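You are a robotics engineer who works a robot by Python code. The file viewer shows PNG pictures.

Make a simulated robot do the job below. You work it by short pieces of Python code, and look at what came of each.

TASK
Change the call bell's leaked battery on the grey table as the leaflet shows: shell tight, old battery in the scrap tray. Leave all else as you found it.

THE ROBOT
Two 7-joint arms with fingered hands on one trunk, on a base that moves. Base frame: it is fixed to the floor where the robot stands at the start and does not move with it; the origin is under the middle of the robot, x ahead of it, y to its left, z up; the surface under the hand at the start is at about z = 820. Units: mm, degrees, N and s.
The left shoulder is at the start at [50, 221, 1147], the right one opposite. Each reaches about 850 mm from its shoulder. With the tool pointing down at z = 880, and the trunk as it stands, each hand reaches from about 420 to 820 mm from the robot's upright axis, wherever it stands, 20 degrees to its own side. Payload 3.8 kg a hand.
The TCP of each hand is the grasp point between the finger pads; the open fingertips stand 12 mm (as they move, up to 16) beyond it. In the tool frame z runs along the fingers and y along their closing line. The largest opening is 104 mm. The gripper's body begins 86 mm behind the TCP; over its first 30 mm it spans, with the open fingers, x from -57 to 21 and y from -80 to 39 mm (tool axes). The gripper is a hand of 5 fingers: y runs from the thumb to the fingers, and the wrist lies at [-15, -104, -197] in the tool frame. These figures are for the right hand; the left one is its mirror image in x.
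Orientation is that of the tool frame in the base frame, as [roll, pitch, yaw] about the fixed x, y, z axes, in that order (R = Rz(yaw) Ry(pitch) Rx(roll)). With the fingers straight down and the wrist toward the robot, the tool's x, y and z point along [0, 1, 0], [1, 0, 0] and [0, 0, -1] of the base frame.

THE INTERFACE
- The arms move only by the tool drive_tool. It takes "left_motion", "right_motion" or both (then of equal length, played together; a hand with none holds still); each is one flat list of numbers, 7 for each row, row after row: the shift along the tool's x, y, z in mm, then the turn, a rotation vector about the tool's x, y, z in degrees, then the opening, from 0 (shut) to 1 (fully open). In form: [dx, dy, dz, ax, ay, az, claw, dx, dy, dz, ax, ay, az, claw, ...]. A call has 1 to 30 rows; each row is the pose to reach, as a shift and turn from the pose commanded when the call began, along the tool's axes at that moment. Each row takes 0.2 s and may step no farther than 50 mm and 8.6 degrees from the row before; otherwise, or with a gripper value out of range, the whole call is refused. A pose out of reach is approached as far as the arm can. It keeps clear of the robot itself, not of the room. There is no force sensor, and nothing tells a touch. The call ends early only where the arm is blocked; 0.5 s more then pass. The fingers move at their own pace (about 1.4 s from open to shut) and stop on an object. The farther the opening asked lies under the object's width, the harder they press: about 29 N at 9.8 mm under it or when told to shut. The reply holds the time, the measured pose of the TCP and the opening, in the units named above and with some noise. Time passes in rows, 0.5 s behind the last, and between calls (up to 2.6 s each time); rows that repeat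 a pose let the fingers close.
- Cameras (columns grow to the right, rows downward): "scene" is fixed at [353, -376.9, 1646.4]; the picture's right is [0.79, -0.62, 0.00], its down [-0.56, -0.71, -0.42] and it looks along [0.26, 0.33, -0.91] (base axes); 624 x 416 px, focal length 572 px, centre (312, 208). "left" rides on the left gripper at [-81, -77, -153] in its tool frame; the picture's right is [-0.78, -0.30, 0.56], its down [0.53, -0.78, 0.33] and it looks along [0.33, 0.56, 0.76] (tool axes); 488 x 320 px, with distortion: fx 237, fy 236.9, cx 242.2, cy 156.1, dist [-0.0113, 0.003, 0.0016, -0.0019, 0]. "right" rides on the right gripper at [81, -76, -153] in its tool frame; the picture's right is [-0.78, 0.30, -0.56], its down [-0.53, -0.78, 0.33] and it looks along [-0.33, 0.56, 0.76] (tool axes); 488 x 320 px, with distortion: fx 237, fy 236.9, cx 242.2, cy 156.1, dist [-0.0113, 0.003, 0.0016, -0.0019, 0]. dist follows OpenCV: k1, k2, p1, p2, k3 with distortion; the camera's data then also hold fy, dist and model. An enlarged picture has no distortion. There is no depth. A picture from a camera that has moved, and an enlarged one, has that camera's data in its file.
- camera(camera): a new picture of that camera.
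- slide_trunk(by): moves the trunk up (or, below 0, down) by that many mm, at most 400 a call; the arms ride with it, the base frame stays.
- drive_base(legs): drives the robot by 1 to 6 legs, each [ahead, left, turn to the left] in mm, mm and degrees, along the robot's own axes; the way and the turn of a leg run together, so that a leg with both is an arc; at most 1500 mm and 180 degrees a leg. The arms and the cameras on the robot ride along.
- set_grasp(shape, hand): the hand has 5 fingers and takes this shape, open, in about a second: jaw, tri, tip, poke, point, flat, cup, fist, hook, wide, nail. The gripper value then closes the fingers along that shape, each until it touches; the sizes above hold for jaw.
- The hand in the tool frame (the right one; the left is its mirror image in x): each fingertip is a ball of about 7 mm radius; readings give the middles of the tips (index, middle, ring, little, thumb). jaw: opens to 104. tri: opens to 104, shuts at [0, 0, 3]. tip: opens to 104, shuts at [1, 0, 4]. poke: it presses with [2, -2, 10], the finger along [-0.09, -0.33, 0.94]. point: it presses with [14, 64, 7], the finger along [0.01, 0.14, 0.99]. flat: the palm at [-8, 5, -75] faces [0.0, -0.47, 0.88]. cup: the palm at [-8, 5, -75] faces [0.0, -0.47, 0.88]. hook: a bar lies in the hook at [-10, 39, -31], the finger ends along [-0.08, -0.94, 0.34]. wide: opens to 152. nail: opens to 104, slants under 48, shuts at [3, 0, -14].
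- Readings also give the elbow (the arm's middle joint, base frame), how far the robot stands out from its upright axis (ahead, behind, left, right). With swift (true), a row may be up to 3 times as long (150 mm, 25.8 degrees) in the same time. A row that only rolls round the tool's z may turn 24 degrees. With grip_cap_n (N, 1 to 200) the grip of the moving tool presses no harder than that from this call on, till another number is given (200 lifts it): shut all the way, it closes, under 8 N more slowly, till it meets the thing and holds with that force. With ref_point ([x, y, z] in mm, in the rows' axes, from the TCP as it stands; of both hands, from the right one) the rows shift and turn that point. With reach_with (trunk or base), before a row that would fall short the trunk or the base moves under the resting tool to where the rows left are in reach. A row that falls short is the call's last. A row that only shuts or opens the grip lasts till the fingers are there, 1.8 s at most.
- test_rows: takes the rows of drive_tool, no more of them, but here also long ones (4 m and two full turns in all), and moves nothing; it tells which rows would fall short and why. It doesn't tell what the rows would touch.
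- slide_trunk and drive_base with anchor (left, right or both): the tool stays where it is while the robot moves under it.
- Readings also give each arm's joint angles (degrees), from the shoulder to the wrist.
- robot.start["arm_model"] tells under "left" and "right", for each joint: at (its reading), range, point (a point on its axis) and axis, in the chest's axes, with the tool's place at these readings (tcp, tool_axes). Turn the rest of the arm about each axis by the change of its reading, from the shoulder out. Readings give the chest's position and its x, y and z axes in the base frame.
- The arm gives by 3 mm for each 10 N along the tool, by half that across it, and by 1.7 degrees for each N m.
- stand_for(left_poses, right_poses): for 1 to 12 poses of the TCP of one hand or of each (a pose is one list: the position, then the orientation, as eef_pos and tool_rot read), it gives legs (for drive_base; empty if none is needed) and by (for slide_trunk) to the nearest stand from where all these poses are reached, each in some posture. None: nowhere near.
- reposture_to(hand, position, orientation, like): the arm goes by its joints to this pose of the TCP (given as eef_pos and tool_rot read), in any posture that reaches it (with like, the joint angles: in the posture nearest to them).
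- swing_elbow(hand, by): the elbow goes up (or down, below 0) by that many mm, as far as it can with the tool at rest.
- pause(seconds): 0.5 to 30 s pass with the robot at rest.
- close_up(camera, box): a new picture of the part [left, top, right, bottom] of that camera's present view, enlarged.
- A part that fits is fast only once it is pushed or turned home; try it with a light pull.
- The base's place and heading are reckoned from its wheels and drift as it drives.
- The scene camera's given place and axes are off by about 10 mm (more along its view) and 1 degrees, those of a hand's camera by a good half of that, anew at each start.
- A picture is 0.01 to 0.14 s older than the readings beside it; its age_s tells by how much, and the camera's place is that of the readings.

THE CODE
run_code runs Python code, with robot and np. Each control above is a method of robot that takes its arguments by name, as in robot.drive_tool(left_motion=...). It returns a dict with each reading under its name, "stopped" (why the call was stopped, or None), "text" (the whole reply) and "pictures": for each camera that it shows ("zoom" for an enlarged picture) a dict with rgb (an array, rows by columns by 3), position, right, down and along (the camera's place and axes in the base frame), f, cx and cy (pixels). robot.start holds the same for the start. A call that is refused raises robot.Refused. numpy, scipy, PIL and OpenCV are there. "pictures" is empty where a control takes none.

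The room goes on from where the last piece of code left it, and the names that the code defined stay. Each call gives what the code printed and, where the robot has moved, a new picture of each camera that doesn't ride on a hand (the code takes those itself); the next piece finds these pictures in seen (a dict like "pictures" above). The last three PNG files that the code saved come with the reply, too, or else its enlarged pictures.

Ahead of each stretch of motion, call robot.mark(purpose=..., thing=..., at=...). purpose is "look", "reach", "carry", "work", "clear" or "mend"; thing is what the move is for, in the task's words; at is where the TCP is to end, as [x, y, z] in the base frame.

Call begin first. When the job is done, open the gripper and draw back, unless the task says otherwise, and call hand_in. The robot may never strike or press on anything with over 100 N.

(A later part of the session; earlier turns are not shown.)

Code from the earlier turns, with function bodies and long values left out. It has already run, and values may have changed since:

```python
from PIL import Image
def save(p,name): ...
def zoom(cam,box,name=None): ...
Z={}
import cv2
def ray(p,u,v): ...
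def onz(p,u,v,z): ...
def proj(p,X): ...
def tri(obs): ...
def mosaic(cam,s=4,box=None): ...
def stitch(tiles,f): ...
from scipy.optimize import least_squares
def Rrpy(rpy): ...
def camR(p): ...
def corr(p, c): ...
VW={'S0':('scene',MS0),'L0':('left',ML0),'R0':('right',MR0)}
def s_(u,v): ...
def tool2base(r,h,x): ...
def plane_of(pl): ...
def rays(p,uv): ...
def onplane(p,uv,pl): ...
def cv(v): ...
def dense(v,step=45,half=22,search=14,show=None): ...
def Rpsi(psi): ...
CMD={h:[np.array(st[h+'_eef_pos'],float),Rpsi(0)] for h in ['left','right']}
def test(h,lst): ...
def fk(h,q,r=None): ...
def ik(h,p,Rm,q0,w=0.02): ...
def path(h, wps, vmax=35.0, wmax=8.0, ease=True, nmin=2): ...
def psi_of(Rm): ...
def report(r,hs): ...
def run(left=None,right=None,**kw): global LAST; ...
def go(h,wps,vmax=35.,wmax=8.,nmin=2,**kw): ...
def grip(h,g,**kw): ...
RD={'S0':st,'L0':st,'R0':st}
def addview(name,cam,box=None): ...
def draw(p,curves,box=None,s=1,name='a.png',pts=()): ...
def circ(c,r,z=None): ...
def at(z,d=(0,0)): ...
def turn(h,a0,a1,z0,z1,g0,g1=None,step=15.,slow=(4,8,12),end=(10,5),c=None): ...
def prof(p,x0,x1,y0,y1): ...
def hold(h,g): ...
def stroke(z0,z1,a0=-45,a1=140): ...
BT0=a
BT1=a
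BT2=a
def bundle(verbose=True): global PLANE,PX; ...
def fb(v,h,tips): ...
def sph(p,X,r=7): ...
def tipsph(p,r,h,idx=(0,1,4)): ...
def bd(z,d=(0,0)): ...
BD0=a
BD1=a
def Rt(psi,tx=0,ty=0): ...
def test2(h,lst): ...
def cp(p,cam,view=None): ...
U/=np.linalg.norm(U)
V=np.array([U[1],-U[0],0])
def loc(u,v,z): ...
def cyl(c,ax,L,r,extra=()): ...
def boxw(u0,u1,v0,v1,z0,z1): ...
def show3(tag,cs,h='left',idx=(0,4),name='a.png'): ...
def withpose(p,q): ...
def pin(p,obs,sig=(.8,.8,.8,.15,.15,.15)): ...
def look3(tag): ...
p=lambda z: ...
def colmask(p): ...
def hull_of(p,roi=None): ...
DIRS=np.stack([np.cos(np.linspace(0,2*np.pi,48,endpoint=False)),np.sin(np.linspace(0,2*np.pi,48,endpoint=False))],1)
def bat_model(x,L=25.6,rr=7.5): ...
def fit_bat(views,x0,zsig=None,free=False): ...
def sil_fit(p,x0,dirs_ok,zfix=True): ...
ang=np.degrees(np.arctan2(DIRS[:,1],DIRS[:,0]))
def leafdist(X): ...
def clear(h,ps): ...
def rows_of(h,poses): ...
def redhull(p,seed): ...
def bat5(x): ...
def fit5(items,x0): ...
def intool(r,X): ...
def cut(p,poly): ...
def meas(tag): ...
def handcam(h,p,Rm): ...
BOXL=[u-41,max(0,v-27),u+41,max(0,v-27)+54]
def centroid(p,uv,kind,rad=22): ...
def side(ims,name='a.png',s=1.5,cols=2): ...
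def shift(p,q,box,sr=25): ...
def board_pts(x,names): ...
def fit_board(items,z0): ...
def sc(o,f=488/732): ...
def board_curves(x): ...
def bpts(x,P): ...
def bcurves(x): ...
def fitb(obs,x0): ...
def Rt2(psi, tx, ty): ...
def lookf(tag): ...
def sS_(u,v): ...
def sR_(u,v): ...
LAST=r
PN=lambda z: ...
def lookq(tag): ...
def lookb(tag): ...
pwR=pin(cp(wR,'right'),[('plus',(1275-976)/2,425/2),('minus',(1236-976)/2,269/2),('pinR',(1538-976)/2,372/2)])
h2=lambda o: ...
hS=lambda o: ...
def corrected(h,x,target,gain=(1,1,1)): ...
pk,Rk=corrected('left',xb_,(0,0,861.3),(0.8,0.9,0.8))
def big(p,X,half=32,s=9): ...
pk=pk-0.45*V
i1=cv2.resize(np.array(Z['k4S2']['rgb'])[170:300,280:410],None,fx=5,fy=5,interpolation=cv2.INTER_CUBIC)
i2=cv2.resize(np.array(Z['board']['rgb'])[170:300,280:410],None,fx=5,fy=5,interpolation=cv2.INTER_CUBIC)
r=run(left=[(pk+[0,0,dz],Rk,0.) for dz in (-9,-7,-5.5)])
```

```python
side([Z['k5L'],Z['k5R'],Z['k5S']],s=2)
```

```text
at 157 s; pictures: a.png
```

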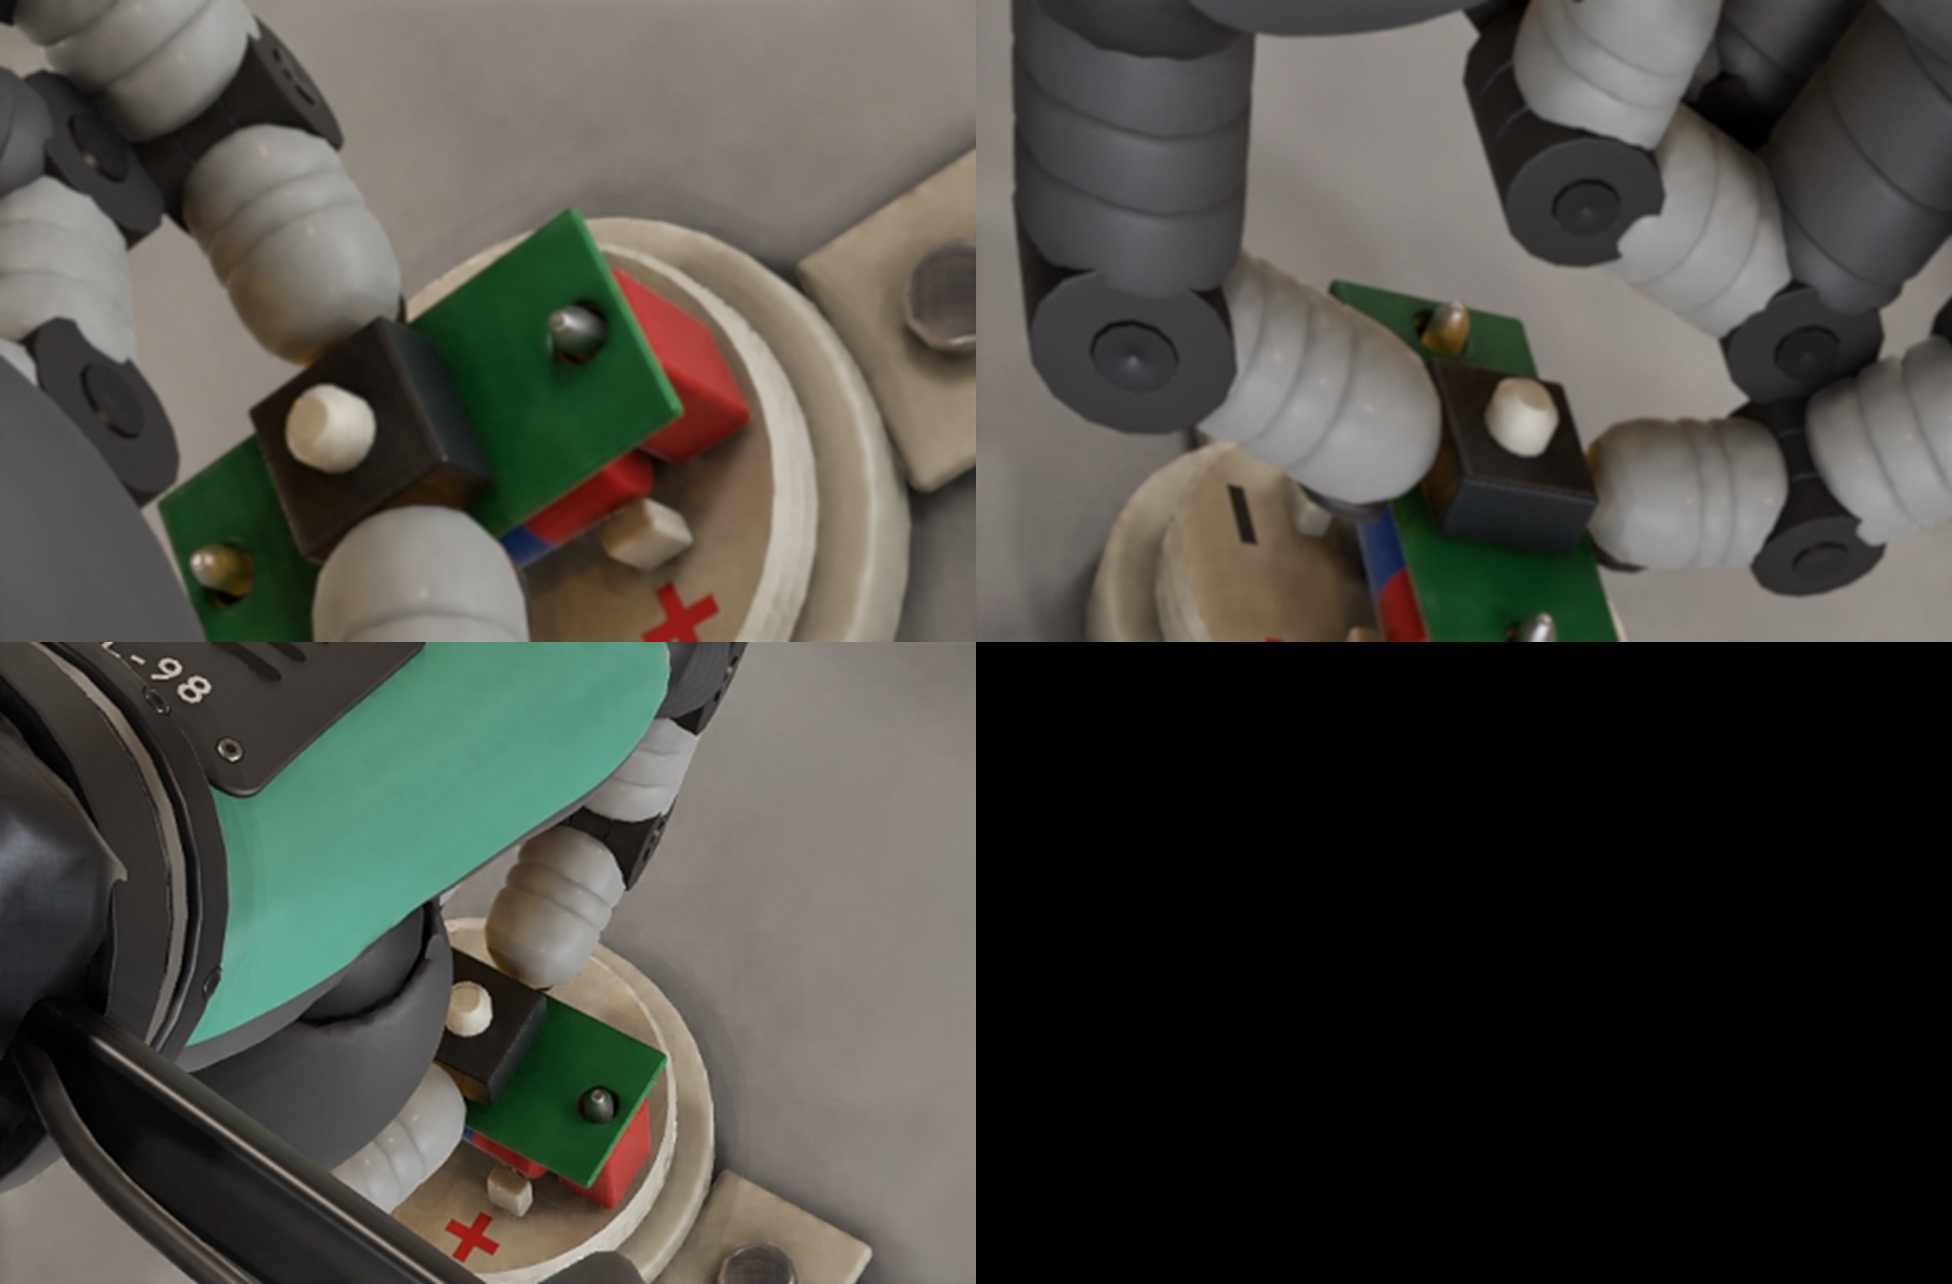

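```python
p5L=pin(cp(Z['k5L'],'left'),[('pinR',557/2,319/2),('pinL',198/2,564/2),('plus',681/2,617/2)])
p5R=pin(withpose(Z['k5R'],pwR),[('minus',(1242-976)/2,516/2),('pinL',(1458-976)/2,304/2),('pinR',(1546-976)/2,617/2)],sig=(.4,.4,.4,.08,.08,.08))
its=[(p5L,h2({'Rf':(571,208),'Rn':(680,409),'Lf':(159,504),'st':(316,425)})),
(p5R,h2({'Lf':(546,322),'Ln':(357,281),'st':(550,392)})),
(cp(Z['k5S'],'scene'),hS({'Rf':(667,1056),'Rn':(589,1184),'st':(467,1005)}))]
xb_=fit_board(its,855)
print('first state')
its0=[(cv('R5'),{'Lf':(234.5,110),'Ln':(198,193),'Rf':(392.5,197),'st':(331,185)}),(cv('Sbd'),{'Lf':(233,126),'Ln':(193,188),'Rf':(381,203.5),'Rn':(343,266),'st':(284.5,176)})]
x00=fit_board(its0,854)
```

```text
pin [ 0.15 -0.97 -0.03  0.08  0.06  0.2 ] base shift [ 0.86 -0.38  0.27] res [-0.02 -0.44  0.32 -2.14 -0.27  2.37]
pin [-0.21 -0.27 -0.13  0.06 -0.05  0.01] base shift [-0.31  0.19  0.07] res [ 0.28 -0.99 -0.2   0.48 -0.32  0.15]
u,v,z [ -0.04  -0.39 855.13] rot about U,V,z [-0.57 -0.49  1.19] res [-0.5 -1.5 -1.8 -0.2  0.1 -1.5 -0.  -0.8 -0.7 -0.8 -2.  -0.4 -0.1  2.5  0.4  0.5 -1.2  1.9 -1.1 -0.4]
holes u [ 18.06 -18.14] v [-0.76 -0.01] z [854.97 855.28]
first state
u,v,z [ -0.1   -0.06 854.4 ] rot about U,V,z [ 0.5  -0.8   1.09] res [ 0.2 -0.   2.2 -0.8 -0.3  0.  -1.4  0.3 -0.4  0.9  0.1  0.2  0.  -0.5 -0.7 -0.4 -0.2  0.5]
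holes u [ 18.   -18.19] v [-0.4   0.29] z [854.15 854.65]
at 157 s; pictures: none, as the robot has not moved
```

```python
print('board in grip, seated vs lifted',shift(BD0,BD1,[330,160,432,290],8),shift(BD0,BD1,[290,60,400,150],8))
print('button in grip, seated vs lifted',shift(BT0,BT1,[270,140,380,230],8),shift(BT0,BT1,[285,20,370,100],8))
pB0=cv('BT0')
p0=pin(cp(BD0,'right'),[('tabLf',15,52),('scL',40,141),('pinL',267,163),('pinR',461,285)])
x0b=fit_board([(p0,{'Lf':(254,102),'Ln':(201,221),'Rf':(480,242),'st':(396,216)})],854.4)
side([BD0,BD1,VW['R5'][1]])
```

```text
board in grip, seated vs lifted (array([-0.27,  0.09], dtype=float32), 0.99) (array([-0.48, -0.02], dtype=float32), 0.98)
button in grip, seated vs lifted (array([-0.05,  3.9 ], dtype=float32), 0.94) (array([-1.08,  2.88], dtype=float32), 0.99)
pin [ 0.31 -0.04  0.33  0.1   0.05 -0.09] base shift [ 0.41 -0.19 -0.07] res [-1.37 -0.48  1.94 -0.07 -0.88  1.45  0.41 -1.04]
u,v,z [ -1.     0.74 852.95] rot about U,V,z [-0.33 -1.83 -0.27] res [-1.1 -0.4  1.2 -0.4  0.3  0.1 -0.4  0.6]
holes u [ 17.09 -19.09] v [0.82 0.65] z [852.37 853.53]
at 157 s; pictures: a.png
```

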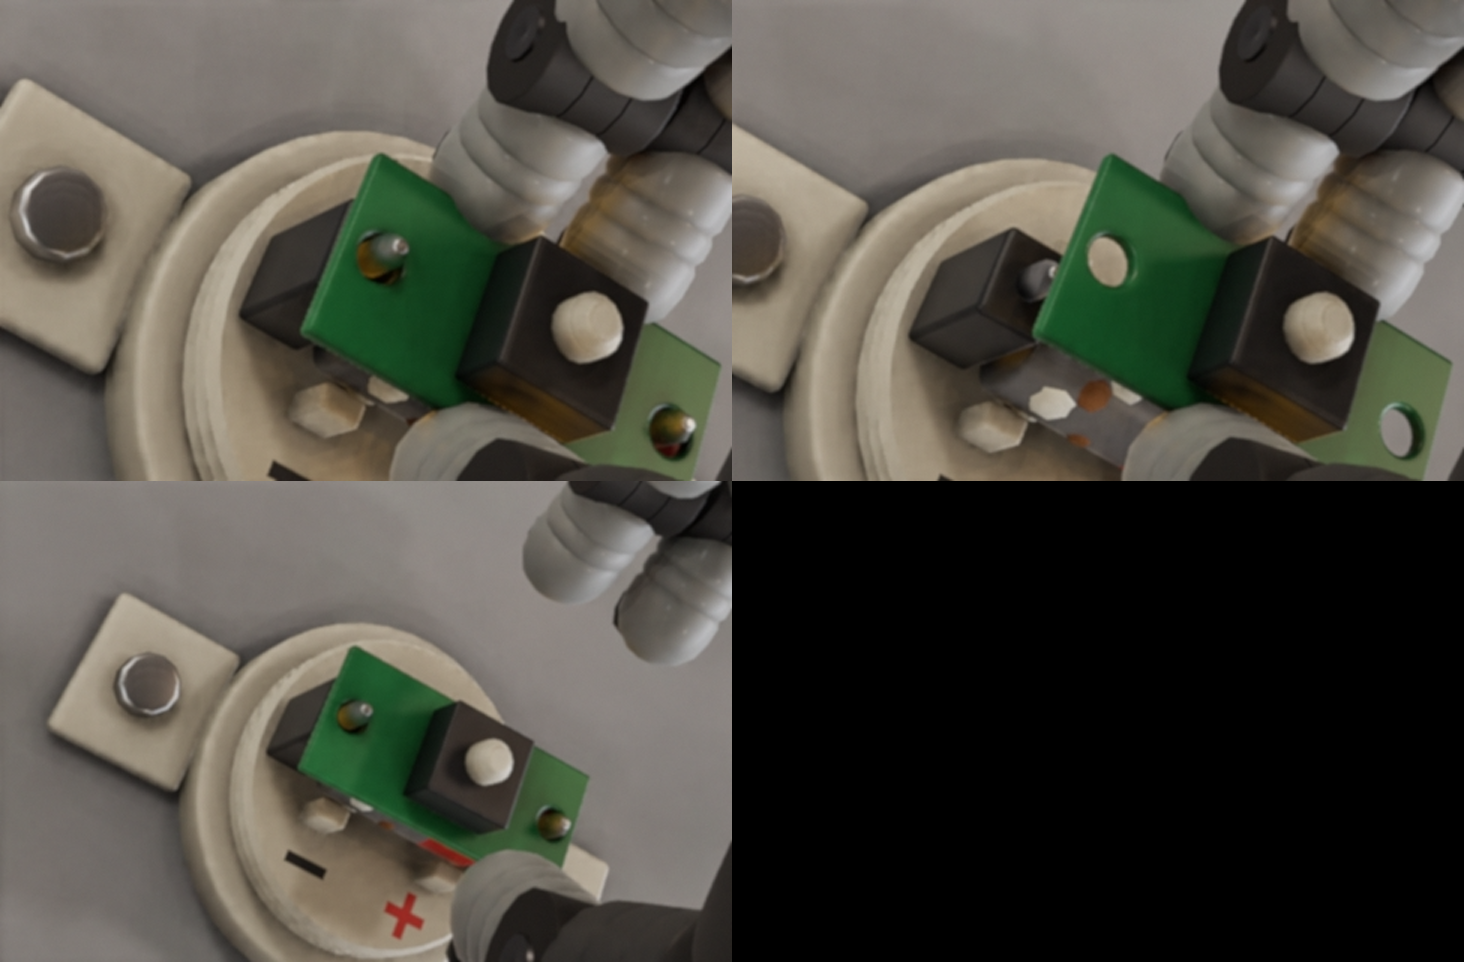

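```python
robot.mark(purpose='carry',thing='board of the call bell',at=[float(pk[0]),float(pk[1]),845])
r=run(left=[(pk+[0,0,-7.3],Rk,0.),(pk+[0,0,-8.2],Rk,0.),(pk+[0,0,-8.2],Rk,0.33)])
print(r['left_fingertips'])
robot.mark(purpose='clear',thing='board of the call bell',at=[505,150,928])
if r['left_grip_width']>28:
    r=run(left=[(pk+[0,0,dz],Rk,0.33) for dz in (-5,3,13)])
    lookb('k7')
```

```text
left t 159.0 pos [527.  -86.2 845.6] err [-1.96 -0.38  0.89] psi 19.0 rerr [-0.16  0.2  -0.17] w 33.7 stopped None
[[-2.0, 24.3, -14.0], [8.4, -4.1, -47.2], [25.2, -6.1, -57.3], [36.9, -6.8, -63.9], [-0.9, -24.6, -14.4]]
left t 160.1 pos [527.1 -85.6 864.7] err [-1.86  0.22 -1.21] psi 19.0 rerr [-0.16  0.2  -0.17] w 33.7 stopped None
at 160 s; pictures: scene, a.png
```

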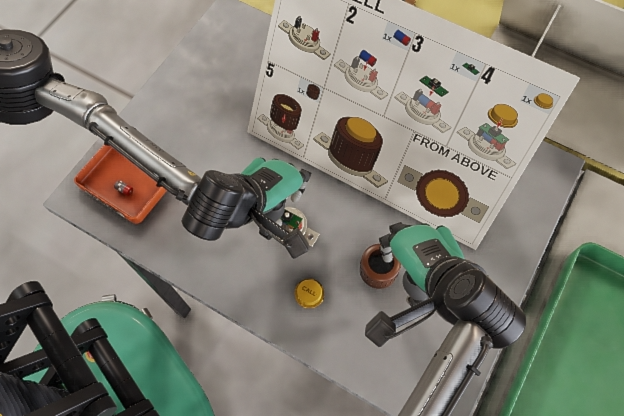

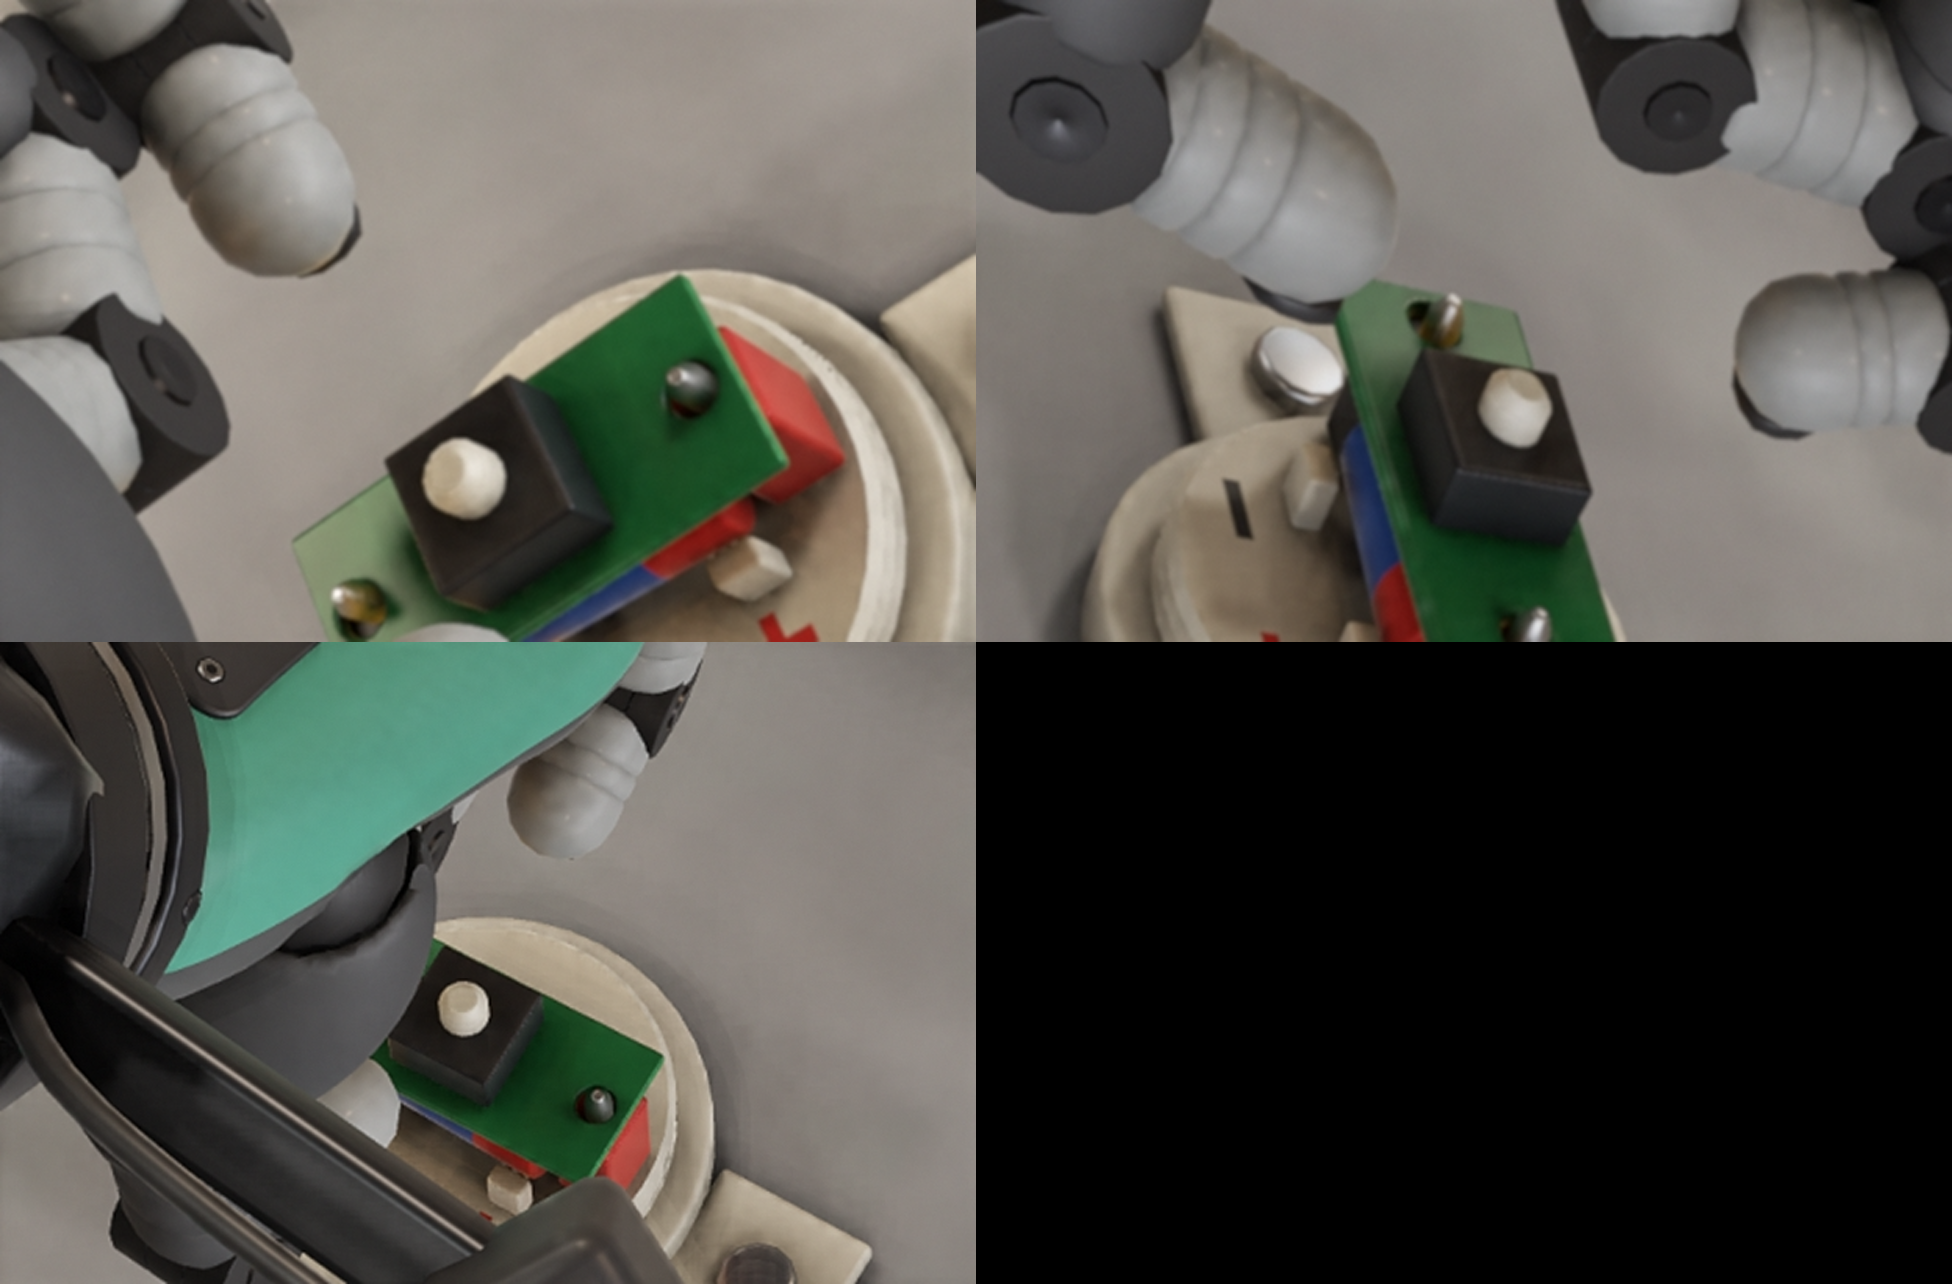

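```python
robot.mark(purpose='reach',thing='button of the call bell',at=[485,-195,836])
pl_=path('left',[(loc(25,-3,895),10,0.33),([505,150,928],-62,0.4)],vmax=32)
pr=[(CMD['right'][0],CMD['right'][1],0.5)]*5+path('right',[([520,-222,898],38,0.5),([485,-195,872],21,0.52),([485,-195,858],21,0.52)],vmax=24)
r=run(left=pl_,right=pr)
Z['bd2']=zoom('scene',[240,185,344,254]); a=zoom('right',[160,160,282,240]); l=zoom('left',BOXL); RD['u1']=LAST
print('board vs first',shift(Z['board'],Z['bd2'],[195,125,260,190],6),shift(Z['board'],Z['bd2'],[262,150,322,222],6),shift(Z['board'],Z['bd2'],[355,192,384,222],6))
side([Z['bd2'],Z['board'],a,l])
```

```text
left t 163.1 pos [503.5 150.3 928.5] err [-1.5  0.3  0.5] psi -62.2 rerr [ 0.09  0.05 -0.2 ] w 40.3 stopped None
right t 163.1 pos [ 485.1 -195.4  858.8] err [ 0.1 -0.4  0.8] psi 21.5 rerr [-0.06 -0.13  0.5 ] w 53.5 stopped None
board vs first (array([-1.65, -0.56], dtype=float32), 0.95) (array([-2.14, -0.38], dtype=float32), 0.99) (array([-2.1 , -0.75], dtype=float32), 0.96)
at 163 s; pictures: scene, a.png
```

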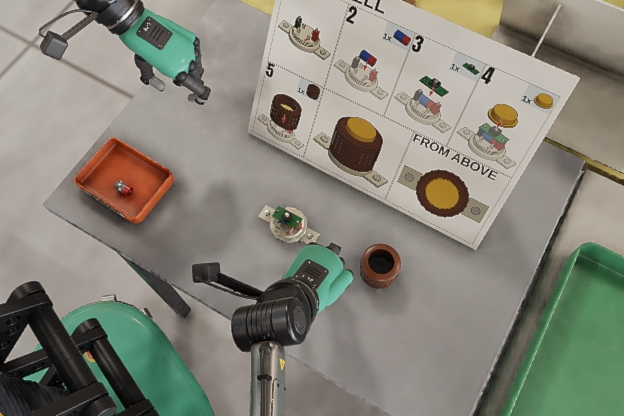

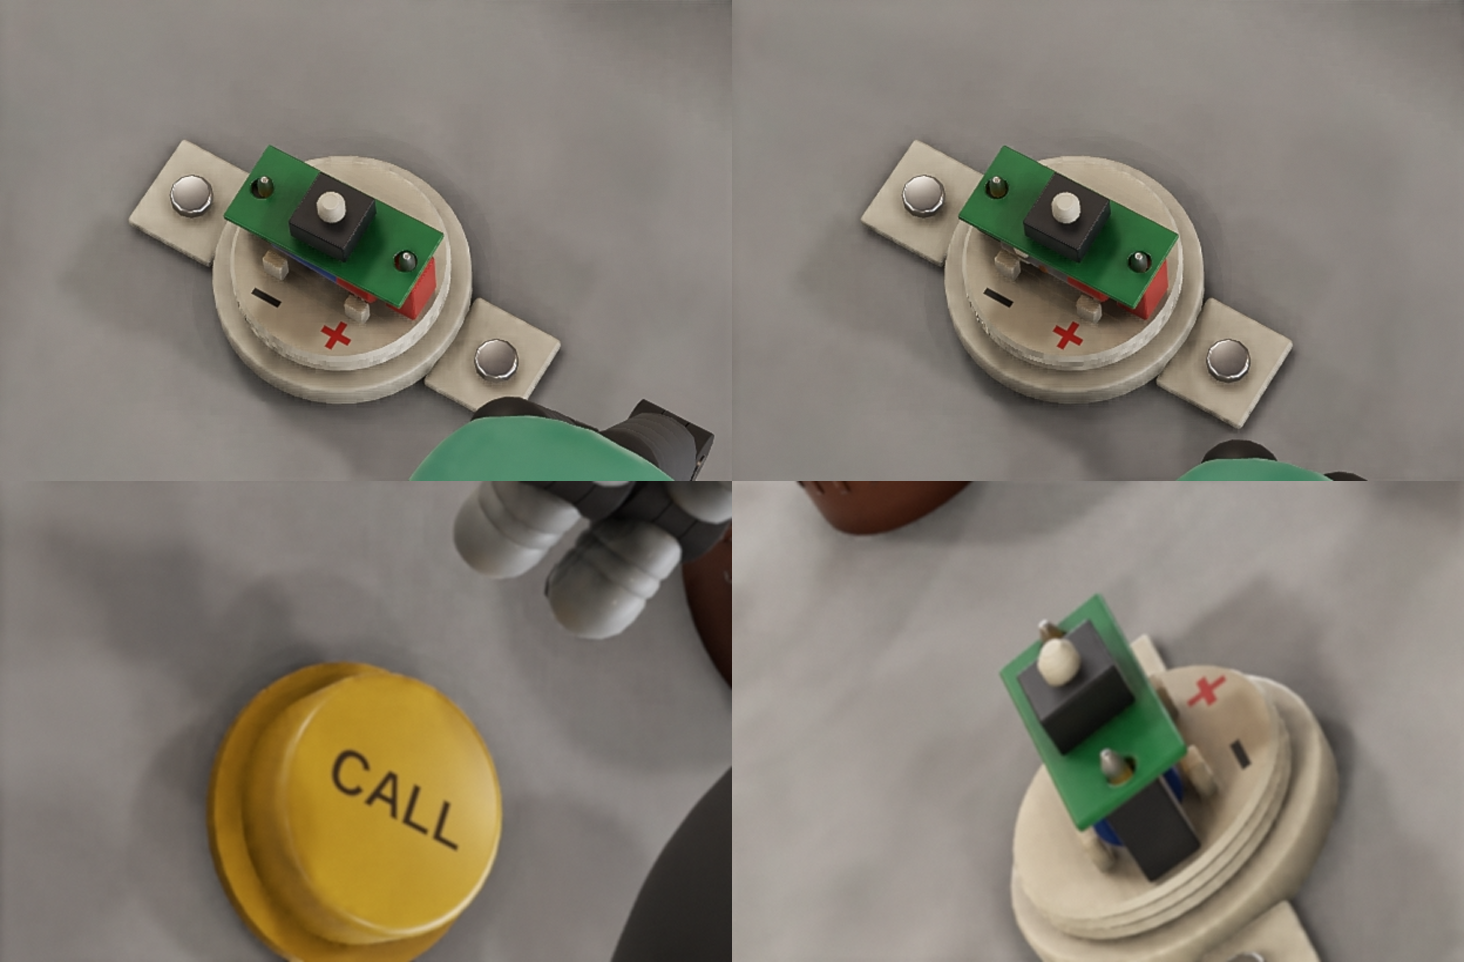

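```python
pa=cp(a,'right')
print('button by scene',onz(cp(Z['bu'],'scene'),312,203,834.8))
draw(pa,[circ([485,-195,834.8],18.3),circ([485,-195,821.5],22.5)],None,1.5,'b.png')
PB=lambda z:np.array([485.0,-195.2,z])
r=run(right=[(PB(z),Rpsi(20.7),0.5) for z in (851,843,837.5,836)]+[(PB(836),Rpsi(20.7),0.15)],grip_cap_n=200)
print(r['right_fingertips'])
a=zoom('right',[160,160,282,240]); print(shift(BT2,a,[270,140,380,230],12),shift(BT2,a,[190,150,240,260],12))
side([a,BT2])
```

```text
button by scene [ 484.74 -195.15  834.8 ]
right t 165.5 pos [ 485.6 -196.3  837.3] err [ 0.6 -1.1  1.3] psi 20.9 rerr [ 0.04 -0.09  0.2 ] w 24.9 stopped None
[[7.6, 20.5, 3.6], [-9.7, 20.8, 3.8], [-25.0, -7.2, -60.0], [-36.6, -7.8, -65.5], [0.2, -21.0, 3.6]]
(array([-2.45, -1.89], dtype=float32), 0.94) (array([-2.01, -0.35], dtype=float32), 0.95)
at 165 s; pictures: scene, b.png, a.png
```

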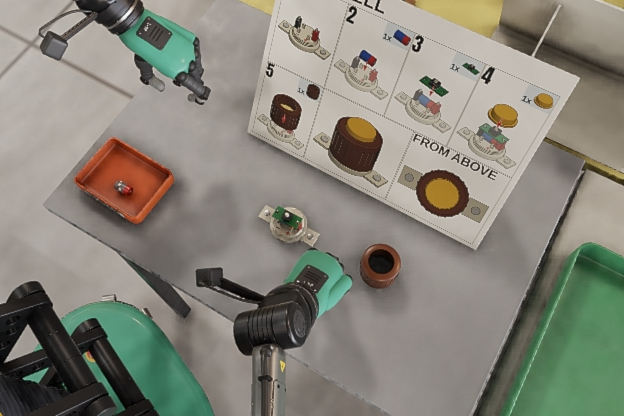

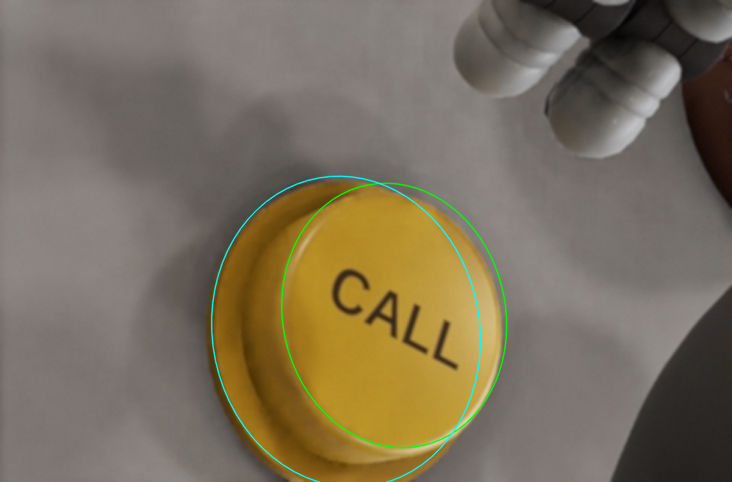

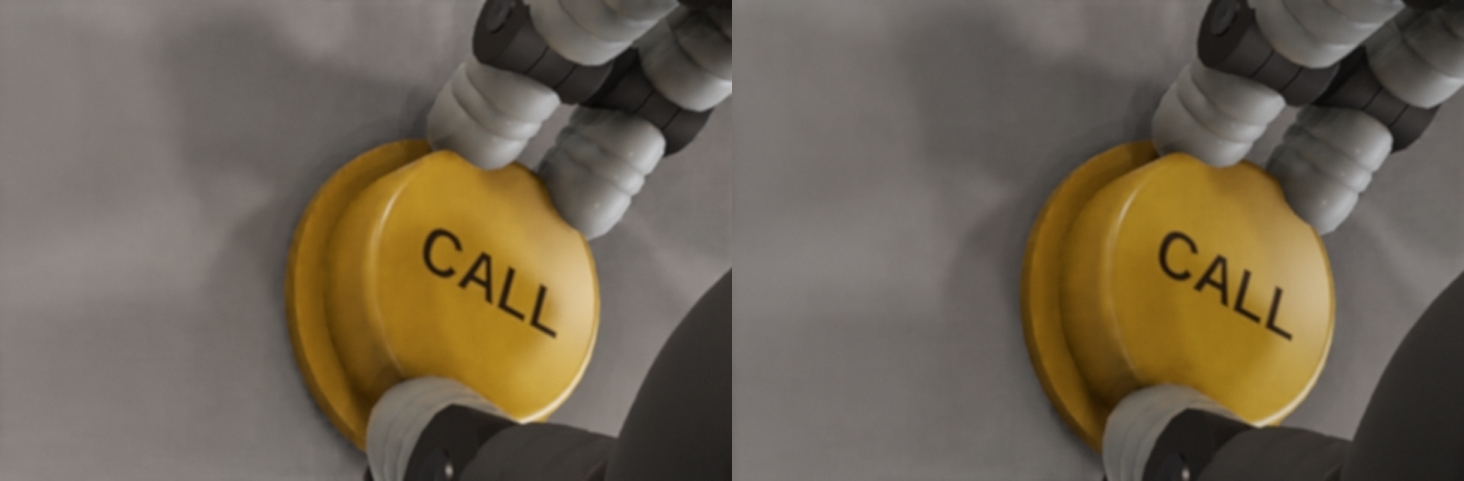

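```python
robot.mark(purpose='carry',thing='button of the call bell',at=[528,-88,880])
BB=np.array([528.2,-87.8]); PSU=20.7
def bb(z): return np.array([BB[0],BB[1],z])
r=go('right',[([485,-195,858],PSU,0.15),([500,-155,897],PSU,0.15),(bb(900)+[-1,-3,0],PSU,0.15),(bb(886),PSU,0.15)],vmax=24)
def looku(tag):
    Z[tag+'R']=zoom('right',[160,160,282,240]); Z[tag+'L']=zoom('left',[BOXL[0]-6,BOXL[1]-6,BOXL[2]-6,BOXL[3]-6]); Z[tag+'S']=zoom('scene',[240,175,344,244]); RD[tag]=LAST
    side([Z[tag+x] for x in 'RLS'],s=2)
looku('u2')
```

```text
right t 167.6 pos [529.4 -87.6 887. ] err [1.2 0.2 1. ] psi 20.9 rerr [-0.   0.   0.2] w 23.7 stopped None
at 168 s; pictures: scene, a.png
```

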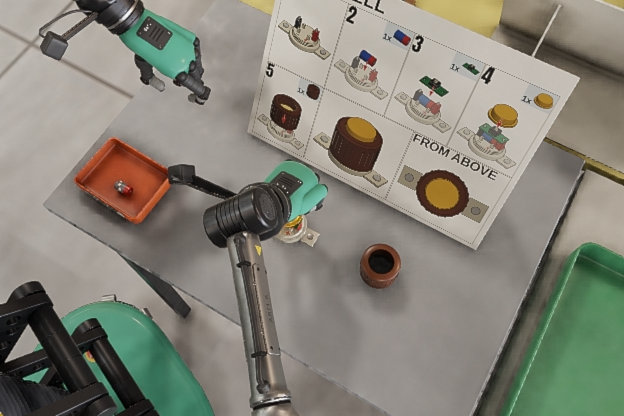

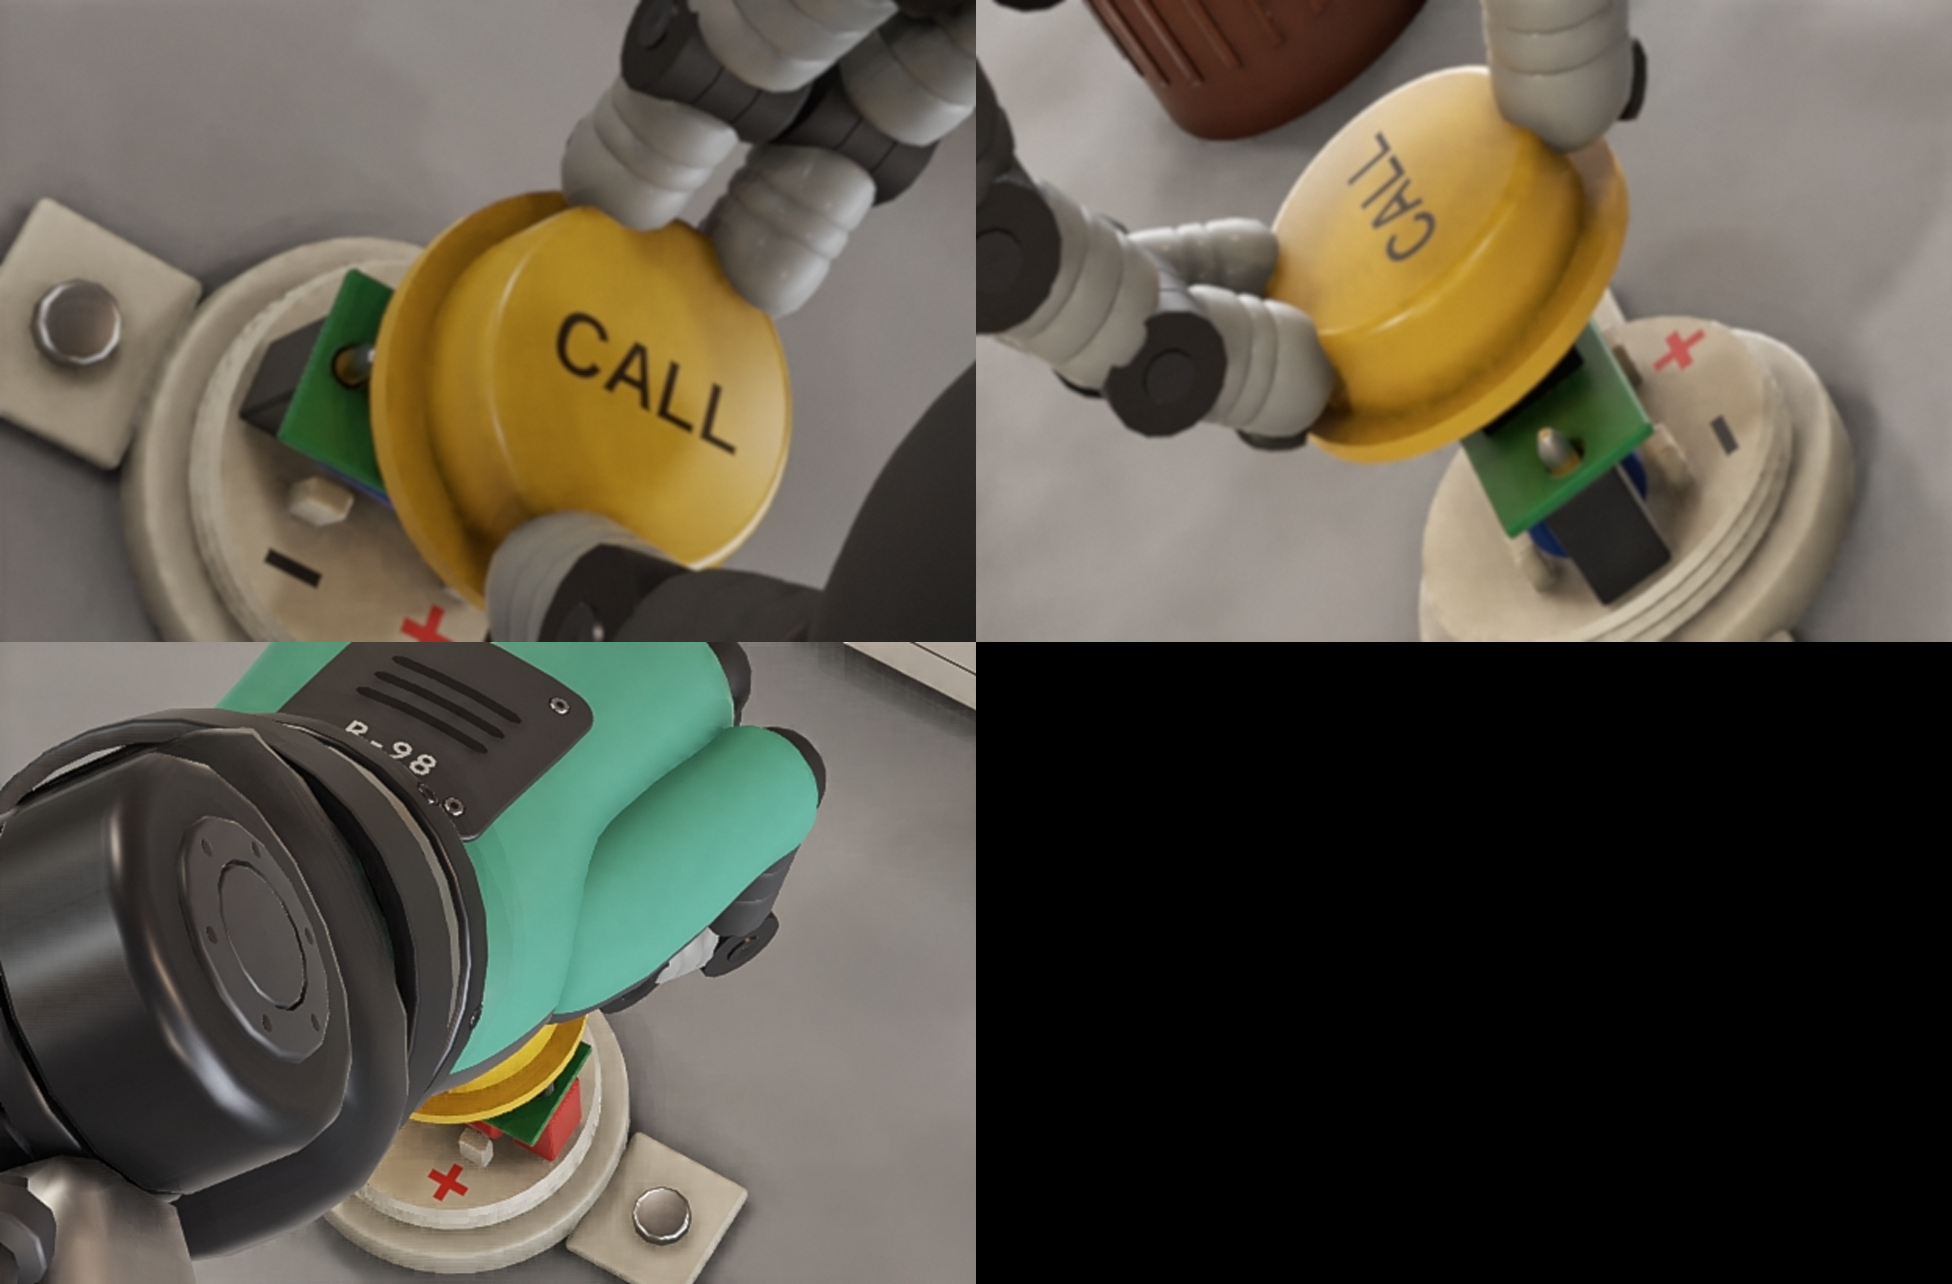

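```python
def yhull(p,seed):
    im=np.array(p['rgb']).astype(float); r_,g_,b_=im[...,0],im[...,1],im[...,2]
    m=((g_>0.55*r_)&(g_<0.95*r_)&(b_<0.55*g_)&(r_>70)).astype(np.uint8); m=cv2.morphologyEx(m,cv2.MORPH_OPEN,np.ones((3,3),np.uint8))
    n_,lab=cv2.connectedComponents(m); m=(lab==lab[seed[1],seed[0]]).astype(np.uint8)
    return cv2.convexHull(max(cv2.findContours(m,cv2.RETR_EXTERNAL,cv2.CHAIN_APPROX_NONE)[0],key=len))[:,0]+.5
def btn(x,rf=22.5,tf=2.3,h=15.8):
    c_=loc(x[0],x[1],x[2]); return [circ(c_,rf),circ(c_+[0,0,tf],rf),circ(c_+[0,0,h-1],18.3),circ(c_+[0,0,h],17.3)]
def fitbtn(items,x0,free=False):
    def f(x):
        cc=np.vstack(btn(x[:3],*(x[3:] if free else BP)))
        return np.concatenate([((proj(p,cc)@DIRS.T).max(0)-(h@DIRS.T).max(0)-.5)[ok] for p,h,ok in items])
    s=least_squares(f,list(x0)+([22.5,2.3,15.8] if free else []),loss='soft_l1'); print('button',s.x,'rms',np.sqrt(np.mean(s.fun**2)).round(2)); return s.x
al=np.ones(48,bool)
xs0=fitbtn([(cv('R4'),yhull(cv('R4'),(830,880)),~((ang>60)&(ang<110))),(cv('Sopen'),yhull(cv('Sopen'),(280,280)),al)],[0,0,863],free=True); BP=list(xs0[3:])
uR=pin(cp(Z['u2R'],'right'),[('tabLf',46/2,197/2),('minus',293/2,568/2),('scL',80/2,319/2),('plus',430/2,631/2)])
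uL=pin(cp(Z['u2L'],'left'),[('plus',(1679-976)/2,350/2),('minus',(1724-976)/2,435/2),('pinL',(1545-976)/2,428/2)]); uS=cp(Z['u2S'],'scene')
items=[(uR,yhull(uR,(215,200)),(ang>140)|(ang<-105)),(uL,yhull(uL,(250,170)),(ang>0)&(ang<110)),(uS,yhull(uS,(300,300)),(ang>25)&(ang<95))]
xu=fitbtn(items,[0,0,870])
side([draw(p,btn(xu,*BP),None,2,None) for p,h,o in items],s=1.3,cols=3)
```

```text
button [ -0.04   0.18 861.59  22.22   4.35  15.65] rms 1.78
pin [ 0.94 -0.2   0.56  0.02  0.15  0.04] base shift [ 0.99 -0.49  0.18] res [-0.55 -0.12  0.61 -1.53  1.32  0.24 -1.08  1.38]
pin [ 0.09  0.38  0.1   0.03  0.06 -0.07] base shift [ 0.02  0.32 -0.25] res [ 0.17 -1.32 -0.29 -1.2   0.15  2.52]
button [ -0.34   1.5  867.42] rms 1.1
at 168 s; pictures: a.png
```

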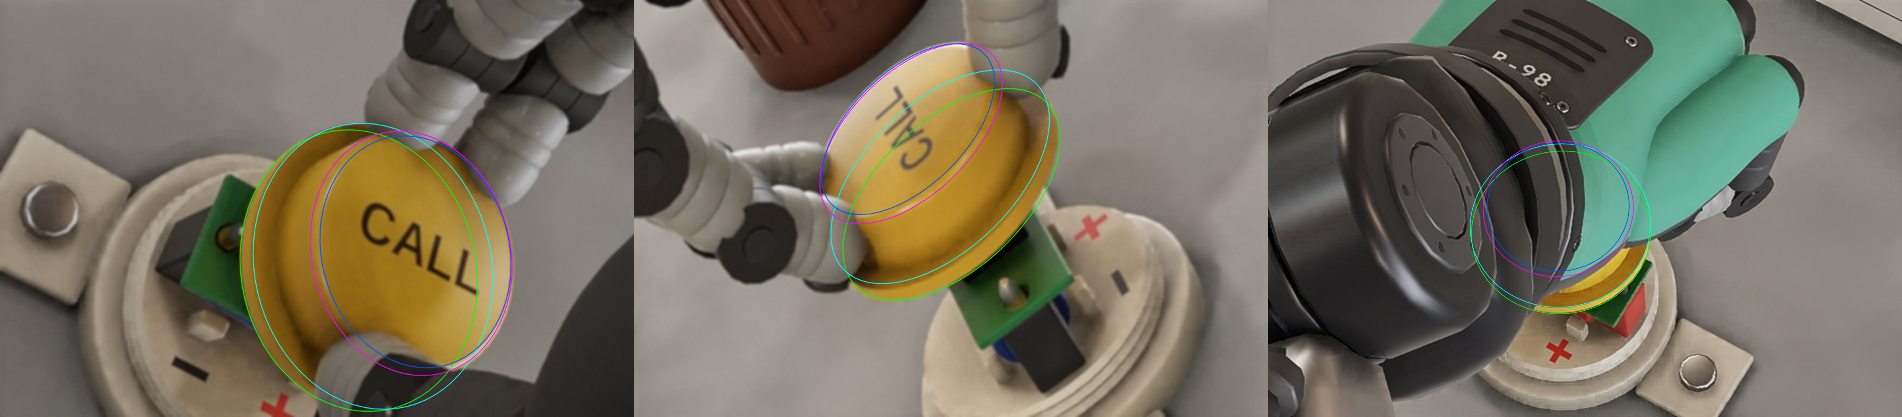

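```python
BB=BB+0.75*U[:2]-1.5*V[:2]
robot.mark(purpose='work',thing='button of the call bell',at=[float(BB[0]),float(BB[1]),880])
r=run(right=[(bb(z),Rpsi(PSU),0.15) for z in (886,885.3,883.8,882,880.3)])
looku('u3')
def refit(tag,ref='u2'):
    global uR,uL
    sR=shift(Z[ref+'R'],Z[tag+'R'],[5,100,75,200])[0]; sM=shift(Z[ref+'R'],Z[tag+'R'],[128,268,166,300])[0]; sL=shift(Z[ref+'L'],Z[tag+'L'],[335,158,395,235],10)[0]
    pR=pin(cp(Z[tag+'R'],'right'),[(onz(uR,40,159.5,PX['scL'][2]),40+sR[0],159.5+sR[1]),(onz(uR,146.5,284,836),146.5+sM[0],284+sM[1])])
    pL=withpose(Z[tag+'L'],uL); pL['cx']=pL['cx']+sL[0]; pL['cy']=pL['cy']+sL[1]; pS=cp(Z[tag+'S'],'scene')
    return fitbtn([(pR,yhull(pR,(215,200)),(ang>140)|(ang<-105)),(pL,yhull(pL,(260,180)),(ang>0)&(ang<110)),(pS,yhull(pS,(300,308)),(ang>25)&(ang<95))],[0,0,863])
xu=refit('u3'); print('in grip',shift(Z['u2R'],Z['u3R'],[270,140,380,230],10))
```

```text
right t 168.9 pos [526.2 -87.4 880.4] err [-0.33  0.24  0.1 ] psi 20.9 rerr [ 0.13 -0.06  0.2 ] w 23.7 stopped None
pin [ 0.55  0.59 -0.4  -0.08  0.05 -0.04] base shift [-0.27 -0.76  0.41] res [-0.49 -0.38  0.66  0.57]
button [  1.21  -0.31 862.69] rms 1.2
in grip (array([ 0.02, -0.01], dtype=float32), 1.0)
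at 169 s; pictures: scene, a.png
```

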